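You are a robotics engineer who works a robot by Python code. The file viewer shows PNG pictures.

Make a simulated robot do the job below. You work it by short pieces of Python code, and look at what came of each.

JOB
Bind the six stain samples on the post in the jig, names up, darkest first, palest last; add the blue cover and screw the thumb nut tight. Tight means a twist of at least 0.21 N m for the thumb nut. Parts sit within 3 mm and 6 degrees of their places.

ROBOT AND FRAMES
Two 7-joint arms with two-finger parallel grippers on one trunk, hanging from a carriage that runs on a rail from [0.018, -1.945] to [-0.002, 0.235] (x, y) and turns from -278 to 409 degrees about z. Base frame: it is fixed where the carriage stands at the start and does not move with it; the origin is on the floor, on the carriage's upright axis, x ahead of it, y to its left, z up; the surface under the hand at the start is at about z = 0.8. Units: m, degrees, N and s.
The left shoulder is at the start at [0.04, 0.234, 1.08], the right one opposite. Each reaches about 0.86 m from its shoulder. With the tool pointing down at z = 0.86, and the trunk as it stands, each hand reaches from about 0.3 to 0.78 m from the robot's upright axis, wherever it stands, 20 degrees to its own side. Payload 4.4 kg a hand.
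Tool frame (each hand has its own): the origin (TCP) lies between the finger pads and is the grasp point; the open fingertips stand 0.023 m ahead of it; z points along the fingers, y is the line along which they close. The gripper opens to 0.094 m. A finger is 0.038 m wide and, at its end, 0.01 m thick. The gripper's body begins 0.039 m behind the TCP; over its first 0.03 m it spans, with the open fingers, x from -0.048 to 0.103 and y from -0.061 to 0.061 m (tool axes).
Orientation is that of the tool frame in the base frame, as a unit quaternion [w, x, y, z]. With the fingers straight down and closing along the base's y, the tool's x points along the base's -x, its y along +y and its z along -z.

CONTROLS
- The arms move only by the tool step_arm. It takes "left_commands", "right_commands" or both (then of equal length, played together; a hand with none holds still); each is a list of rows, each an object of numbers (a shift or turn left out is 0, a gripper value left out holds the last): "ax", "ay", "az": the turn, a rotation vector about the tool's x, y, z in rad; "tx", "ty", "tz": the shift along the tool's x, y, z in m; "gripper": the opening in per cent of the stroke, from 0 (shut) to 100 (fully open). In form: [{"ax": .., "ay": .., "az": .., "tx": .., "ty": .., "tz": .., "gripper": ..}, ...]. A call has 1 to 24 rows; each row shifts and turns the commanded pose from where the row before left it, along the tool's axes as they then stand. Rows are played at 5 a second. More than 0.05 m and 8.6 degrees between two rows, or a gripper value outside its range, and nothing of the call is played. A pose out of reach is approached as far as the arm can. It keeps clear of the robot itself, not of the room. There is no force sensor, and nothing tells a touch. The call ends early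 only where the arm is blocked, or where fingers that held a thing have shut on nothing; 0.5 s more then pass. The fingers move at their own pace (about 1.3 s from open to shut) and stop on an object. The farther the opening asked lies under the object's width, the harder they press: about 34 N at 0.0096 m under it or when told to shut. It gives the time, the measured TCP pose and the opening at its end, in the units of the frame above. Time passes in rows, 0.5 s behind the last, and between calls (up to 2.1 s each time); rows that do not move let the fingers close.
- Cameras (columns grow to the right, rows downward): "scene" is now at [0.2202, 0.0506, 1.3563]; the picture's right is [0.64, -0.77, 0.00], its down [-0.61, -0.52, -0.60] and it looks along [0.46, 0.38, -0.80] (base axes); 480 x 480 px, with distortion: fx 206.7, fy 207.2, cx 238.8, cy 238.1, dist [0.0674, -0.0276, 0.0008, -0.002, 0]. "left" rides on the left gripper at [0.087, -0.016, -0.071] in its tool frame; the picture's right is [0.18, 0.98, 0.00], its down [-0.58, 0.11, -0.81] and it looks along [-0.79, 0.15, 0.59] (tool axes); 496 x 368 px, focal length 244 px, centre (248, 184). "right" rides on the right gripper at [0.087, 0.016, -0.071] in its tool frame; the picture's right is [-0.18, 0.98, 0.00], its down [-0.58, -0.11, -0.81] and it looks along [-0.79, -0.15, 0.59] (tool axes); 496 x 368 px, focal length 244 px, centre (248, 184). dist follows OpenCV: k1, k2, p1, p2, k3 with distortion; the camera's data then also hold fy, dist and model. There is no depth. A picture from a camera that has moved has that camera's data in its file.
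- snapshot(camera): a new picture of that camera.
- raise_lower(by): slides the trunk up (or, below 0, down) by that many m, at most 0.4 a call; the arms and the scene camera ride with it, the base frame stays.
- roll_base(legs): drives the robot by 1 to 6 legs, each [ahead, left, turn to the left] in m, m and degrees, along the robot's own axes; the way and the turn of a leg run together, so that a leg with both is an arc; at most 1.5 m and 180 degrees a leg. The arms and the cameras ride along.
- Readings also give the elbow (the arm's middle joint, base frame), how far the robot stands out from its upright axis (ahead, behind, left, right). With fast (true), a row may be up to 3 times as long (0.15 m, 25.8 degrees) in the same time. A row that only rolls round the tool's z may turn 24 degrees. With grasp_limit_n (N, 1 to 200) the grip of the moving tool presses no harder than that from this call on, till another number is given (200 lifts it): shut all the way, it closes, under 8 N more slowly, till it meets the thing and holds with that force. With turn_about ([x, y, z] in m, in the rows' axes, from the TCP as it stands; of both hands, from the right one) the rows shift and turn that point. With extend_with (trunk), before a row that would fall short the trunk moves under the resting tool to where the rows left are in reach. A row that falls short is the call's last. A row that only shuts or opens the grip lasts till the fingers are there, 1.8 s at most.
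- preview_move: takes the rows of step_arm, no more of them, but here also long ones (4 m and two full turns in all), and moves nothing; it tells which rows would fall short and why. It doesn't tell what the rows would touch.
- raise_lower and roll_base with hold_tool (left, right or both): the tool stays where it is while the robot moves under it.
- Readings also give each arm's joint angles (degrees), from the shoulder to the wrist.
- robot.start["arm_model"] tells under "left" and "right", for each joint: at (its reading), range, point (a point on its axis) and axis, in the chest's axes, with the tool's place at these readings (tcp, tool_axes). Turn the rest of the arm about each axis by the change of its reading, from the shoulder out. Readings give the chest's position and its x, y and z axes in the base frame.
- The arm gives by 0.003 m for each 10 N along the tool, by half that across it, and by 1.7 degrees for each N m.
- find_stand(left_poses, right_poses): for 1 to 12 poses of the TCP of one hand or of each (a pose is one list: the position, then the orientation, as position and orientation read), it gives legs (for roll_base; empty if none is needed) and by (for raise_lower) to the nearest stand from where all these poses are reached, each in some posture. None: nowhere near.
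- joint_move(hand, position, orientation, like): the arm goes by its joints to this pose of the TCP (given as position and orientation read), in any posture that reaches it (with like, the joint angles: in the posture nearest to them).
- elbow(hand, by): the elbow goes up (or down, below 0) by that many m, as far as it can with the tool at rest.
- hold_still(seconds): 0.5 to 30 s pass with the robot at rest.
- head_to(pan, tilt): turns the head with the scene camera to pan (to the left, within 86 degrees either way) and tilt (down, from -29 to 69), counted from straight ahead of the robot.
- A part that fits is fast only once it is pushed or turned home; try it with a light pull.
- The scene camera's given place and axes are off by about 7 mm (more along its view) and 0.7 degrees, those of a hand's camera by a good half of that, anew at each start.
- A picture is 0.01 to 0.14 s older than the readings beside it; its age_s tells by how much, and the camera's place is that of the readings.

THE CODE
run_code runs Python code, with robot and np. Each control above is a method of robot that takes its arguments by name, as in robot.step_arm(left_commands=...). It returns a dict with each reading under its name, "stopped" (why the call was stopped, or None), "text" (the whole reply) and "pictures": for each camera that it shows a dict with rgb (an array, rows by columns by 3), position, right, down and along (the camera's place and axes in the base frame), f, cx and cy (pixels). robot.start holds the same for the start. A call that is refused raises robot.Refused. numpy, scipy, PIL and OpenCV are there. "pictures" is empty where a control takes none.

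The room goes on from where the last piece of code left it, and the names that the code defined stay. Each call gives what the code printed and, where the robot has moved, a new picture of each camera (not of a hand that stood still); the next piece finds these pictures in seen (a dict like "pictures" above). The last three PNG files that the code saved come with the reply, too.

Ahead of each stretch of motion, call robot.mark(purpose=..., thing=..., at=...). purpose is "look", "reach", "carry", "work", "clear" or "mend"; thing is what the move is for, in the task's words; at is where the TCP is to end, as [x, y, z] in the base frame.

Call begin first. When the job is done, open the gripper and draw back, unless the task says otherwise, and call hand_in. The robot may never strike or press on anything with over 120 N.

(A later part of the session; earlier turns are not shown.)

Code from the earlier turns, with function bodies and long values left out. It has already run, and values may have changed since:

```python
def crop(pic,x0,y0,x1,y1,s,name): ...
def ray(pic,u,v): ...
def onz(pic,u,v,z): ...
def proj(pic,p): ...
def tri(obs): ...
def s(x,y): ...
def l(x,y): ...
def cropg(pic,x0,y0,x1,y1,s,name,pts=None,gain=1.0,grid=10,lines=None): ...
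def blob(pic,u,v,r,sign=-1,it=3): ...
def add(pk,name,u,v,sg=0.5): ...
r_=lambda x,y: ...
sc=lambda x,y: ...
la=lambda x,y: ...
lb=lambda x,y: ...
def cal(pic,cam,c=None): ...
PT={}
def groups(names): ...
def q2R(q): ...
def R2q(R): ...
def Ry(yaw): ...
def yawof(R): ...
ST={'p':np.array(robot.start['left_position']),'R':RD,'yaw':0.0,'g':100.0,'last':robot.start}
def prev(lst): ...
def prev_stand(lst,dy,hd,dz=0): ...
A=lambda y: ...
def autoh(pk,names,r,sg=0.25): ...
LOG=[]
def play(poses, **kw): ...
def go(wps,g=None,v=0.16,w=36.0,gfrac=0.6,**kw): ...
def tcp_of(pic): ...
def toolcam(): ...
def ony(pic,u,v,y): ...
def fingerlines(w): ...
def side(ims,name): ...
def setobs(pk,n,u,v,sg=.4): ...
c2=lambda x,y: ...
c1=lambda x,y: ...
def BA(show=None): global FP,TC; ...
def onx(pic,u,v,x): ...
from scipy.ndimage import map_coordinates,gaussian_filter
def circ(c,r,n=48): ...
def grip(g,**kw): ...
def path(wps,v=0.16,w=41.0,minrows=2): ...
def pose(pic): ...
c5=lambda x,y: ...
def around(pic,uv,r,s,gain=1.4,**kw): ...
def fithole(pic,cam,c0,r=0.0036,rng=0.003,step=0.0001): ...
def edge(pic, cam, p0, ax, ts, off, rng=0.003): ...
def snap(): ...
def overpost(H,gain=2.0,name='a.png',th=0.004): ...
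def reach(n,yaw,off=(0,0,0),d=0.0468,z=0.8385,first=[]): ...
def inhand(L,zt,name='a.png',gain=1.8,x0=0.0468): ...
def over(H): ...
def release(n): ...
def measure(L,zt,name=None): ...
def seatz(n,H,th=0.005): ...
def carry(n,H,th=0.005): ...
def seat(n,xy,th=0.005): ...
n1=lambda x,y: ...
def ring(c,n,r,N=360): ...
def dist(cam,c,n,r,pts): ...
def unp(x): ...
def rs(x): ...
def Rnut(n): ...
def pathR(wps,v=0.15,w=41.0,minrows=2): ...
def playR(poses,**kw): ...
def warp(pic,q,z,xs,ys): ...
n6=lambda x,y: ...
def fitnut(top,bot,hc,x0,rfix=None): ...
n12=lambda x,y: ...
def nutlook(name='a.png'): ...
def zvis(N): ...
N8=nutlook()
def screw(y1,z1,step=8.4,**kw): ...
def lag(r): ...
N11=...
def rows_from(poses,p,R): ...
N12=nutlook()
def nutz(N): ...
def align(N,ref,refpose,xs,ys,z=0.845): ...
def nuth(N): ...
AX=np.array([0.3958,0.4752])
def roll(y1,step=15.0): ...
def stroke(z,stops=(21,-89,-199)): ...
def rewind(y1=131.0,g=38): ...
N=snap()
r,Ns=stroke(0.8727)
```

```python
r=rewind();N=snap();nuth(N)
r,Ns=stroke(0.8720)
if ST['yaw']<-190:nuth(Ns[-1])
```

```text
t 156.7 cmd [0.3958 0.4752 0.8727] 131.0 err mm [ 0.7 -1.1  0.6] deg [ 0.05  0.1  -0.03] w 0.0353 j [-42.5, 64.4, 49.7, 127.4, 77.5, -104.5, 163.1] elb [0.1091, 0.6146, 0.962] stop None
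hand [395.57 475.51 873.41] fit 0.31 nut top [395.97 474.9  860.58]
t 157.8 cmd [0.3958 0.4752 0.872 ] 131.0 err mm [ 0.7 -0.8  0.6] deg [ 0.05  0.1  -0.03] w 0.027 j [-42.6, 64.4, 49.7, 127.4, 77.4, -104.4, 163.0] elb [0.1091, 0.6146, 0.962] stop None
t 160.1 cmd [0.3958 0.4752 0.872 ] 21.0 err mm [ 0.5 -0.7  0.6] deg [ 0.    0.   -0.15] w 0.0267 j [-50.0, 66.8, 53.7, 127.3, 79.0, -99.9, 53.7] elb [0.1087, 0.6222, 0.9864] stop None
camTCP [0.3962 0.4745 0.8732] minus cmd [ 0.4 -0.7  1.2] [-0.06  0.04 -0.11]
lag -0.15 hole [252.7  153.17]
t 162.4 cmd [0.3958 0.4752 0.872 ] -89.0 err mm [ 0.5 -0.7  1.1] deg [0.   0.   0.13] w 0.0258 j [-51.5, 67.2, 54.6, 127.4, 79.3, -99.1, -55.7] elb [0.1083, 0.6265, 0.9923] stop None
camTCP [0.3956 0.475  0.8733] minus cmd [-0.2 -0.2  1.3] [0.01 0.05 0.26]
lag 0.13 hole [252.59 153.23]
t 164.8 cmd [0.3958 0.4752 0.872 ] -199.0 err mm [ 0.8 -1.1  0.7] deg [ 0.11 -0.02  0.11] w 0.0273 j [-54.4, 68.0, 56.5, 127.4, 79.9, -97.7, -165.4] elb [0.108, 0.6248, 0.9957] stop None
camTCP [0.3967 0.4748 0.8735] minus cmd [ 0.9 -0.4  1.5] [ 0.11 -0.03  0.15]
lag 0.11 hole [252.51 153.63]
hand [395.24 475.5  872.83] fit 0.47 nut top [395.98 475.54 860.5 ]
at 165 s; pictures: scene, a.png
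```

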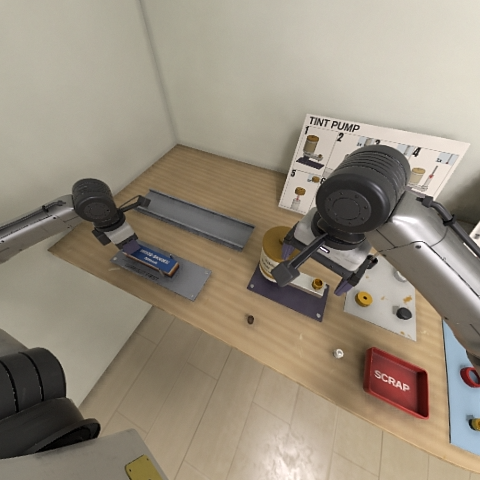

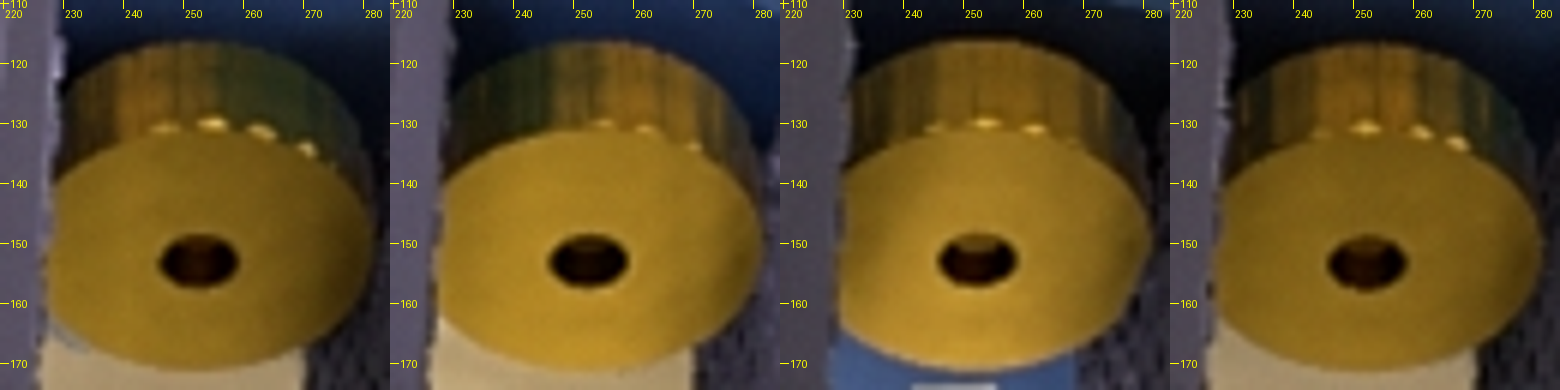

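```python
def rimv(N):
    g=np.asarray(N['rgb']).astype(float);b=g[...,2][160:180,248:257].mean(1)
    f=map_coordinates(b,[np.arange(0,19,0.02)],order=3);d=np.gradient(gaussian_filter(f,25));i=d.argmax()
    t=g[...,0][108:124,248:257].mean(1);f2=map_coordinates(t,[np.arange(0,15,0.02)],order=3);j=np.gradient(gaussian_filter(f2,25)).argmax()
    return round(160+i*0.02,2),round(108+j*0.02,2),round(blob(N,252,153,10)[1],2)
for N_ in(N8,N11,N12,N,Ns[0],Ns[-1]):print(rimv(N_));nuth(N_)
for c_,y_,r_ in LOG[-26:]:print(round(y_),round(lag_:=np.degrees((q2R(r_['left_orientation'])*Ry(y_).inv()).as_rotvec())[2],2),r_['left_grip_width'],round(r_['left_joint angles'][6]-y_,1))
Nseat=Ns[-1]
```

```text
(np.float64(171.1), np.float64(117.46), np.float64(153.32))
hand [396.36 474.14 878.2 ] fit 0.0 nut top [395.97 474.88 864.27]
(np.float64(176.6), np.float64(117.32), np.float64(153.31))
hand [396.56 475.1  877.32] fit 0.45 nut top [395.98 475.52 863.45]
(np.float64(169.4), np.float64(115.28), np.float64(151.35))
hand [396.05 474.56 878.18] fit 0.28 nut top [396.02 474.96 863.41]
(np.float64(170.56), np.float64(116.42), np.float64(152.88))
hand [395.57 475.51 873.41] fit 0.31 nut top [395.97 474.9  860.58]
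(np.float64(171.36), np.float64(116.5), np.float64(153.22))
hand [395.08 475.62 872.69] fit 0.28 nut top [395.95 474.87 860.53]
(np.float64(171.44), np.float64(116.88), np.float64(153.63))
hand [395.24 475.5  872.83] fit 0.47 nut top [395.98 475.54 860.5 ]
125 -0.03 0.0256 33.3
125 -0.18 0.0256 32.5
125 -0.28 0.0256 32.4
0 0.0 0.0256 33.3
-100 0.02 0.0256 33.1
-199 -0.11 0.0256 33.2
131 -0.13 0.0353 32.2
131 -0.03 0.0272 32.2
21 -0.13 0.0268 32.7
-89 -0.19 0.0268 33.0
-199 -0.11 0.0268 33.1
131 -0.18 0.036 32.2
131 -0.18 0.027 32.2
21 0.32 0.0268 33.5
-89 -0.19 0.0268 32.9
-199 -0.23 0.0268 33.0
131 0.07 0.0359 31.9
131 -0.03 0.0255 31.7
21 -0.13 0.0255 32.5
-89 -0.27 0.0255 32.7
-199 -0.11 0.0255 33.0
131 -0.03 0.0353 32.1
131 -0.03 0.027 32.0
21 -0.15 0.0267 32.7
-89 0.13 0.0258 33.3
-199 0.11 0.0273 33.6
at 165 s; pictures: none, as the robot has not moved
```

```python
r=rewind(-139);l0=lag(r)
r=grip(0,grasp_limit_n=34);print('lag',lag(r))
N=snap();Fs=[N]
for y1 in(-151,-163,-175):
    r=play(roll(y1,4.0));N=snap();Fs.append(N);pose(N);print('lag',round(lag(r),2),rimv(N))
    if lag(r)>0.75:break
side([cropg(N_,225,112,283,172,7,None,gain=1.5) for N_ in Fs],'a.png')
```

```text
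t 166.7 cmd [0.3958 0.4752 0.872 ] -139.0 err mm [-0.5 -0.4  0.4] deg [ 0.04 -0.11  0.11] w 0.036 j [-50.6, 67.1, 54.2, 127.4, 79.2, -99.6, -105.8] elb [0.1095, 0.6243, 0.9888] stop None
t 167.5 cmd [0.3958 0.4752 0.872 ] -139.0 err mm [-0.8 -0.4  0.4] deg [ 0.04 -0.11 -0.04] w 0.0257 j [-50.6, 67.0, 54.2, 127.4, 79.2, -99.6, -105.9] elb [0.1095, 0.6243, 0.9888] stop None
lag -0.03540620866318197
t 168.6 cmd [0.3958 0.4752 0.872 ] -151.0 err mm [-0.8 -0.4  0.4] deg [0.   0.   0.91] w 0.0257 j [-50.9, 67.1, 54.4, 127.4, 79.3, -99.5, -117.0] elb [0.1073, 0.6255, 0.9889] stop None
camTCP [0.3971 0.4753 0.8739] minus cmd [1.3 0.1 1.9] [ 0.07 -0.12  0.92]
lag 0.91 (np.float64(169.36), np.float64(116.04), np.float64(152.33))
at 169 s; pictures: scene, left, a.png
```

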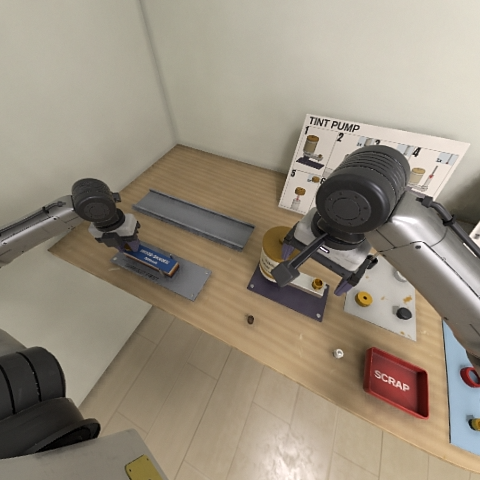

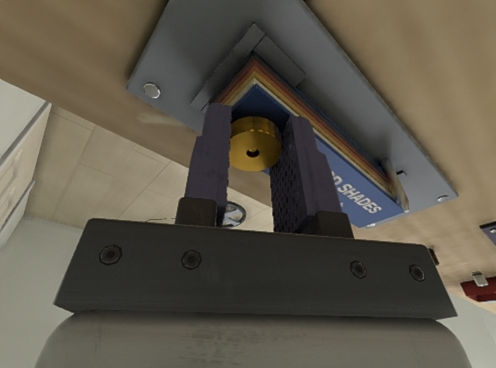

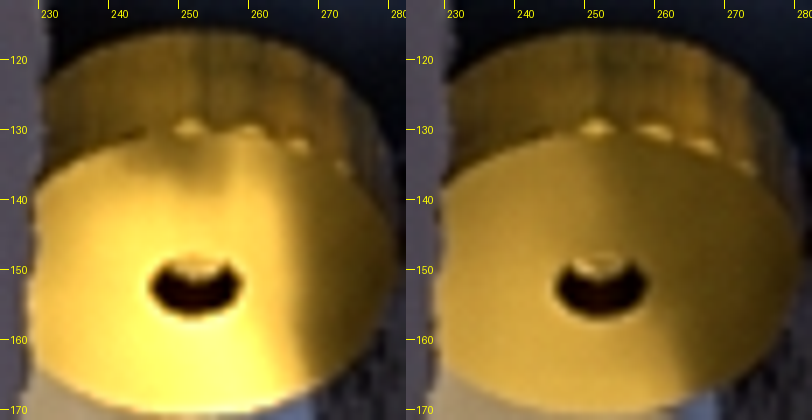

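```python
robot.mark(purpose="clear",thing="thumb nut",at=[0.41,0.48,0.955])
r=grip(45);print('lag after letting go',round(lag(r),2))
y=ST['yaw']
r=go([[*AX,0.90,y],[0.41,0.48,0.955,y]],g=100,v=0.12,gfrac=1.0)
F=snap();pose(F)
cropg(F,150,0,400,170,5,'a.png',gain=1.5,grid=20)
S=robot.snapshot(camera='scene')['pictures']['scene'];cropg(S,100,220,230,315,9,'b.png',gain=1.3)
```

```text
t 169.3 cmd [0.3958 0.4752 0.872 ] -151.0 err mm [-0.8 -0.4  0.3] deg [ 0.    0.   -0.04] w 0.0425 j [-50.9, 67.1, 54.4, 127.4, 79.3, -99.5, -117.9] elb [0.1073, 0.6255, 0.9889] stop None
lag after letting go -0.04
t 170.9 cmd [0.41  0.48  0.955] -151.0 err mm [ 1.8 -1.1  1.5] deg [-0.08 -0.14 -0.04] w 0.0941 j [-45.5, 72.1, 63.2, 124.6, 88.6, -110.1, -116.5] elb [0.1415, 0.6245, 1.0087] stop None
camTCP [0.4105 0.48   0.9568] minus cmd [0.5 0.  1.8] [-0.14 -0.22  0.01]
at 171 s; pictures: scene, left, a.png, b.png
```

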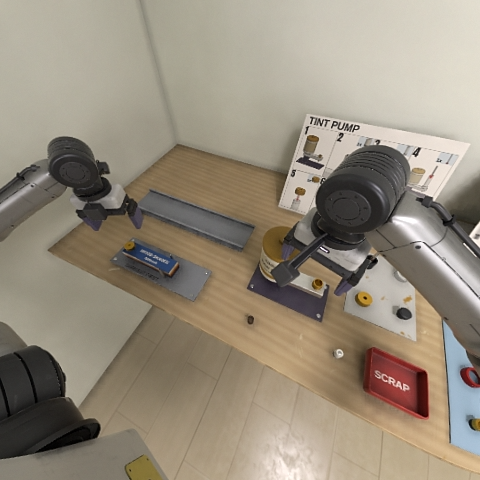

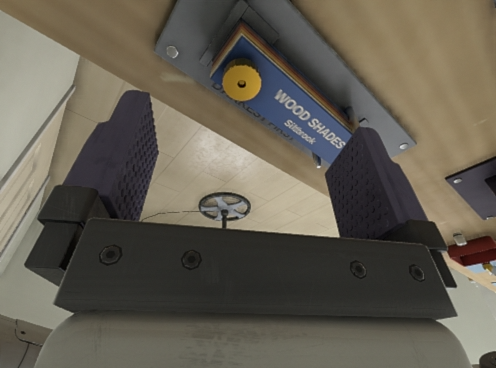

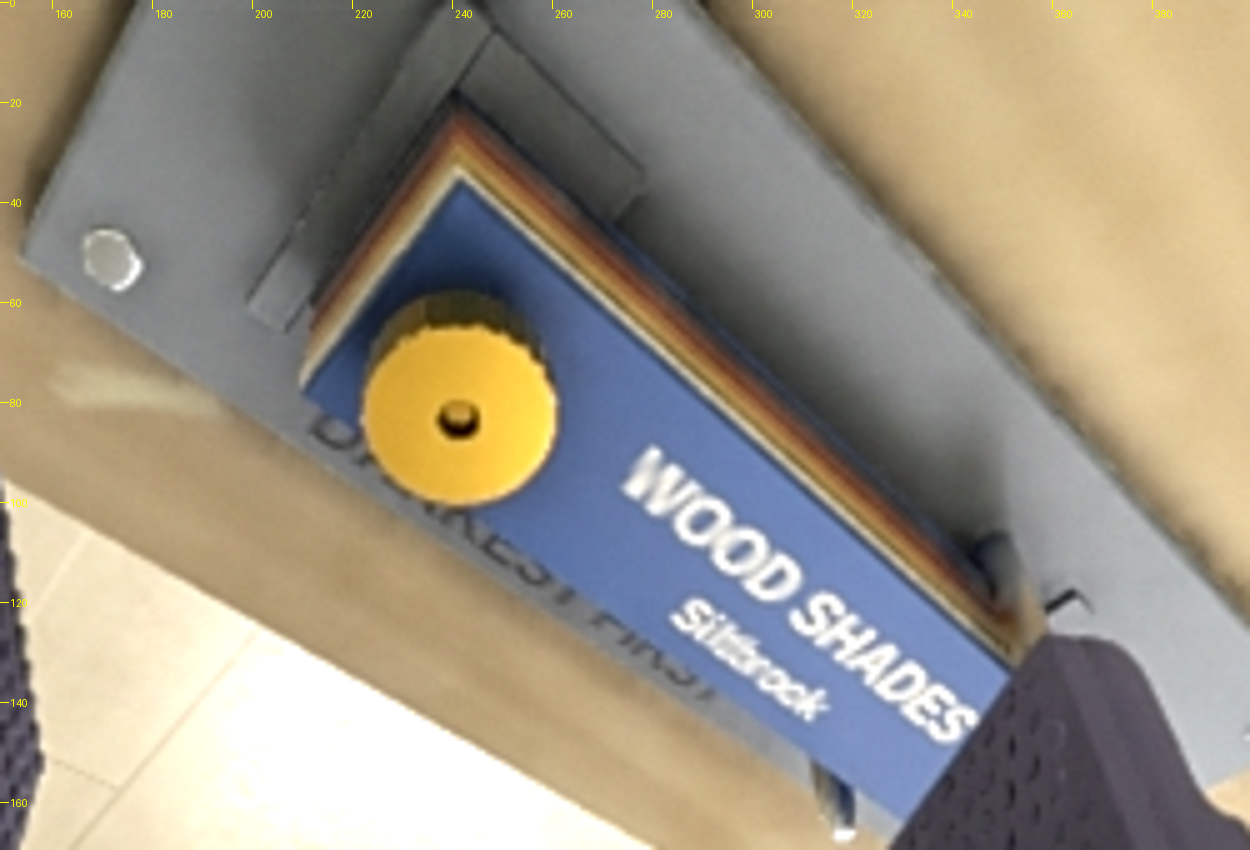

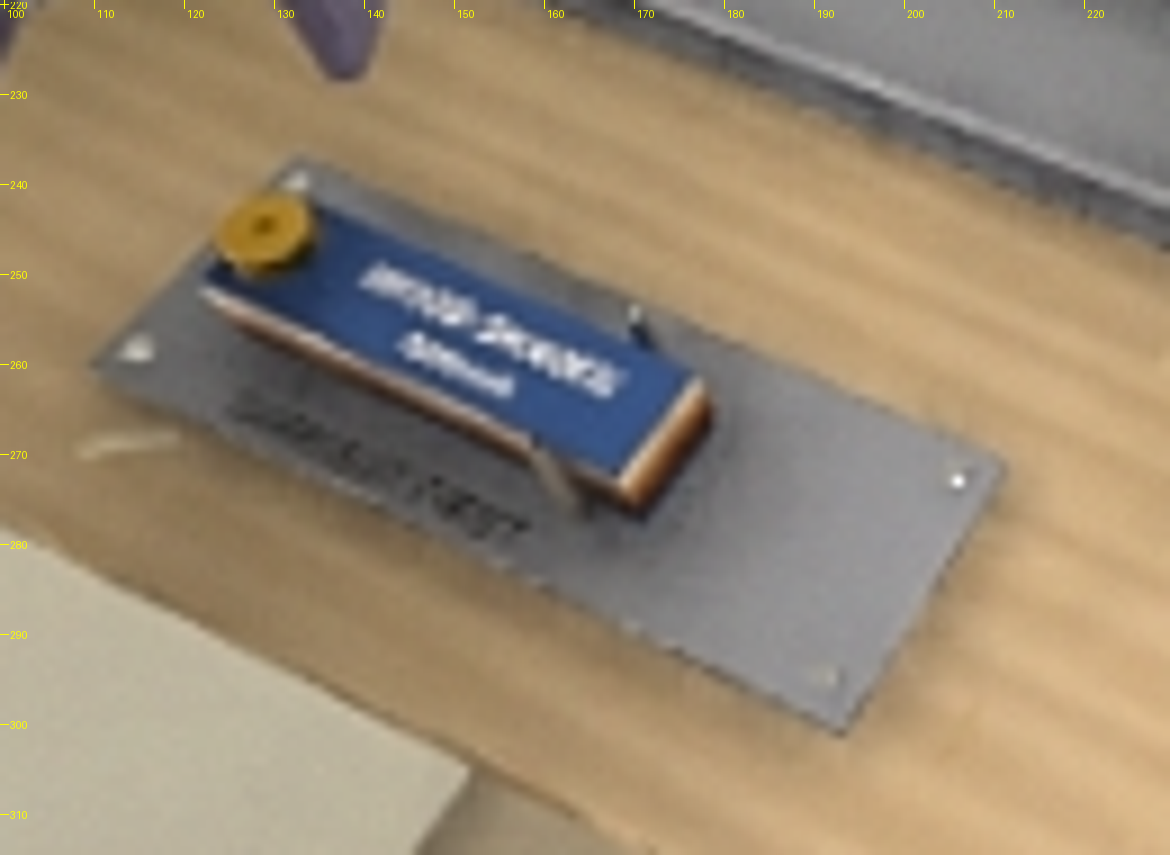

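```python
q=cal(F,'left');ax=(PT['pinA']+PT['pinB'])/2-PT['ptop'];ax[2]=0;ax/=np.linalg.norm(ax)
p0=np.r_[PT['ptop'][:2],0.845];ts=np.array([0.02,0.04,0.06,0.08,0.10,0.115])
e1=edge(F,q,p0,ax,ts,0.02,0.003);e2=edge(F,q,p0,ax,ts,-0.02,0.003)
print('cover edges mm',np.round(e1*1e3,1),np.round(e2*1e3,1),'yaw',np.degrees(np.polyfit(ts,e1,1)[0]))
print('nut centre minus post mm',np.round((onz(q,458/5+149.5,418/5-.5,0.8603)-PT['ptop'])[:2]*1e3,1))
nrm=np.array([-ax[1],ax[0],0]);box=[p0+a*ax+b*nrm for a,b in[(-.0165,-.02),(-.0165,.02),(.1475,.02),(.1475,-.02),(-.0165,-.02)]]
cropg(F,190,0,380,170,6,'a.png',gain=1.5,grid=20,lines=[proj(q,box),proj(q,circ([*p0[:2],0.8603],0.014))])
```

```text
cover edges mm [20.5 20.3 20.2 20.1 19.9 18.4] [-22.4 -20.6 -20.7 -21.1 -20.9 -21.2] yaw -0.9709163403750344
nut centre minus post mm [0.1 1.4]
at 171 s; pictures: a.png
```

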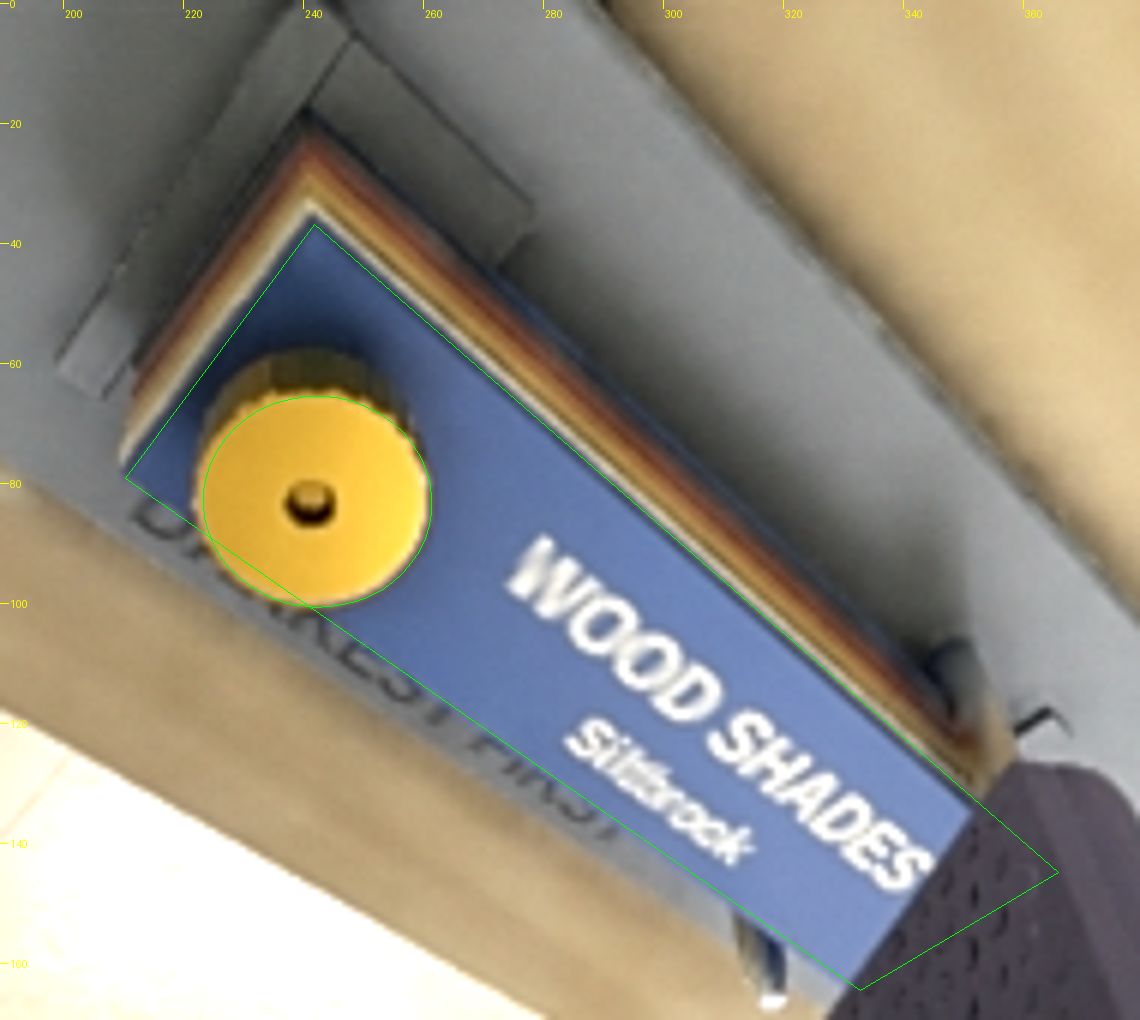

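Request:
hand_in()

```text
Handed in.
```

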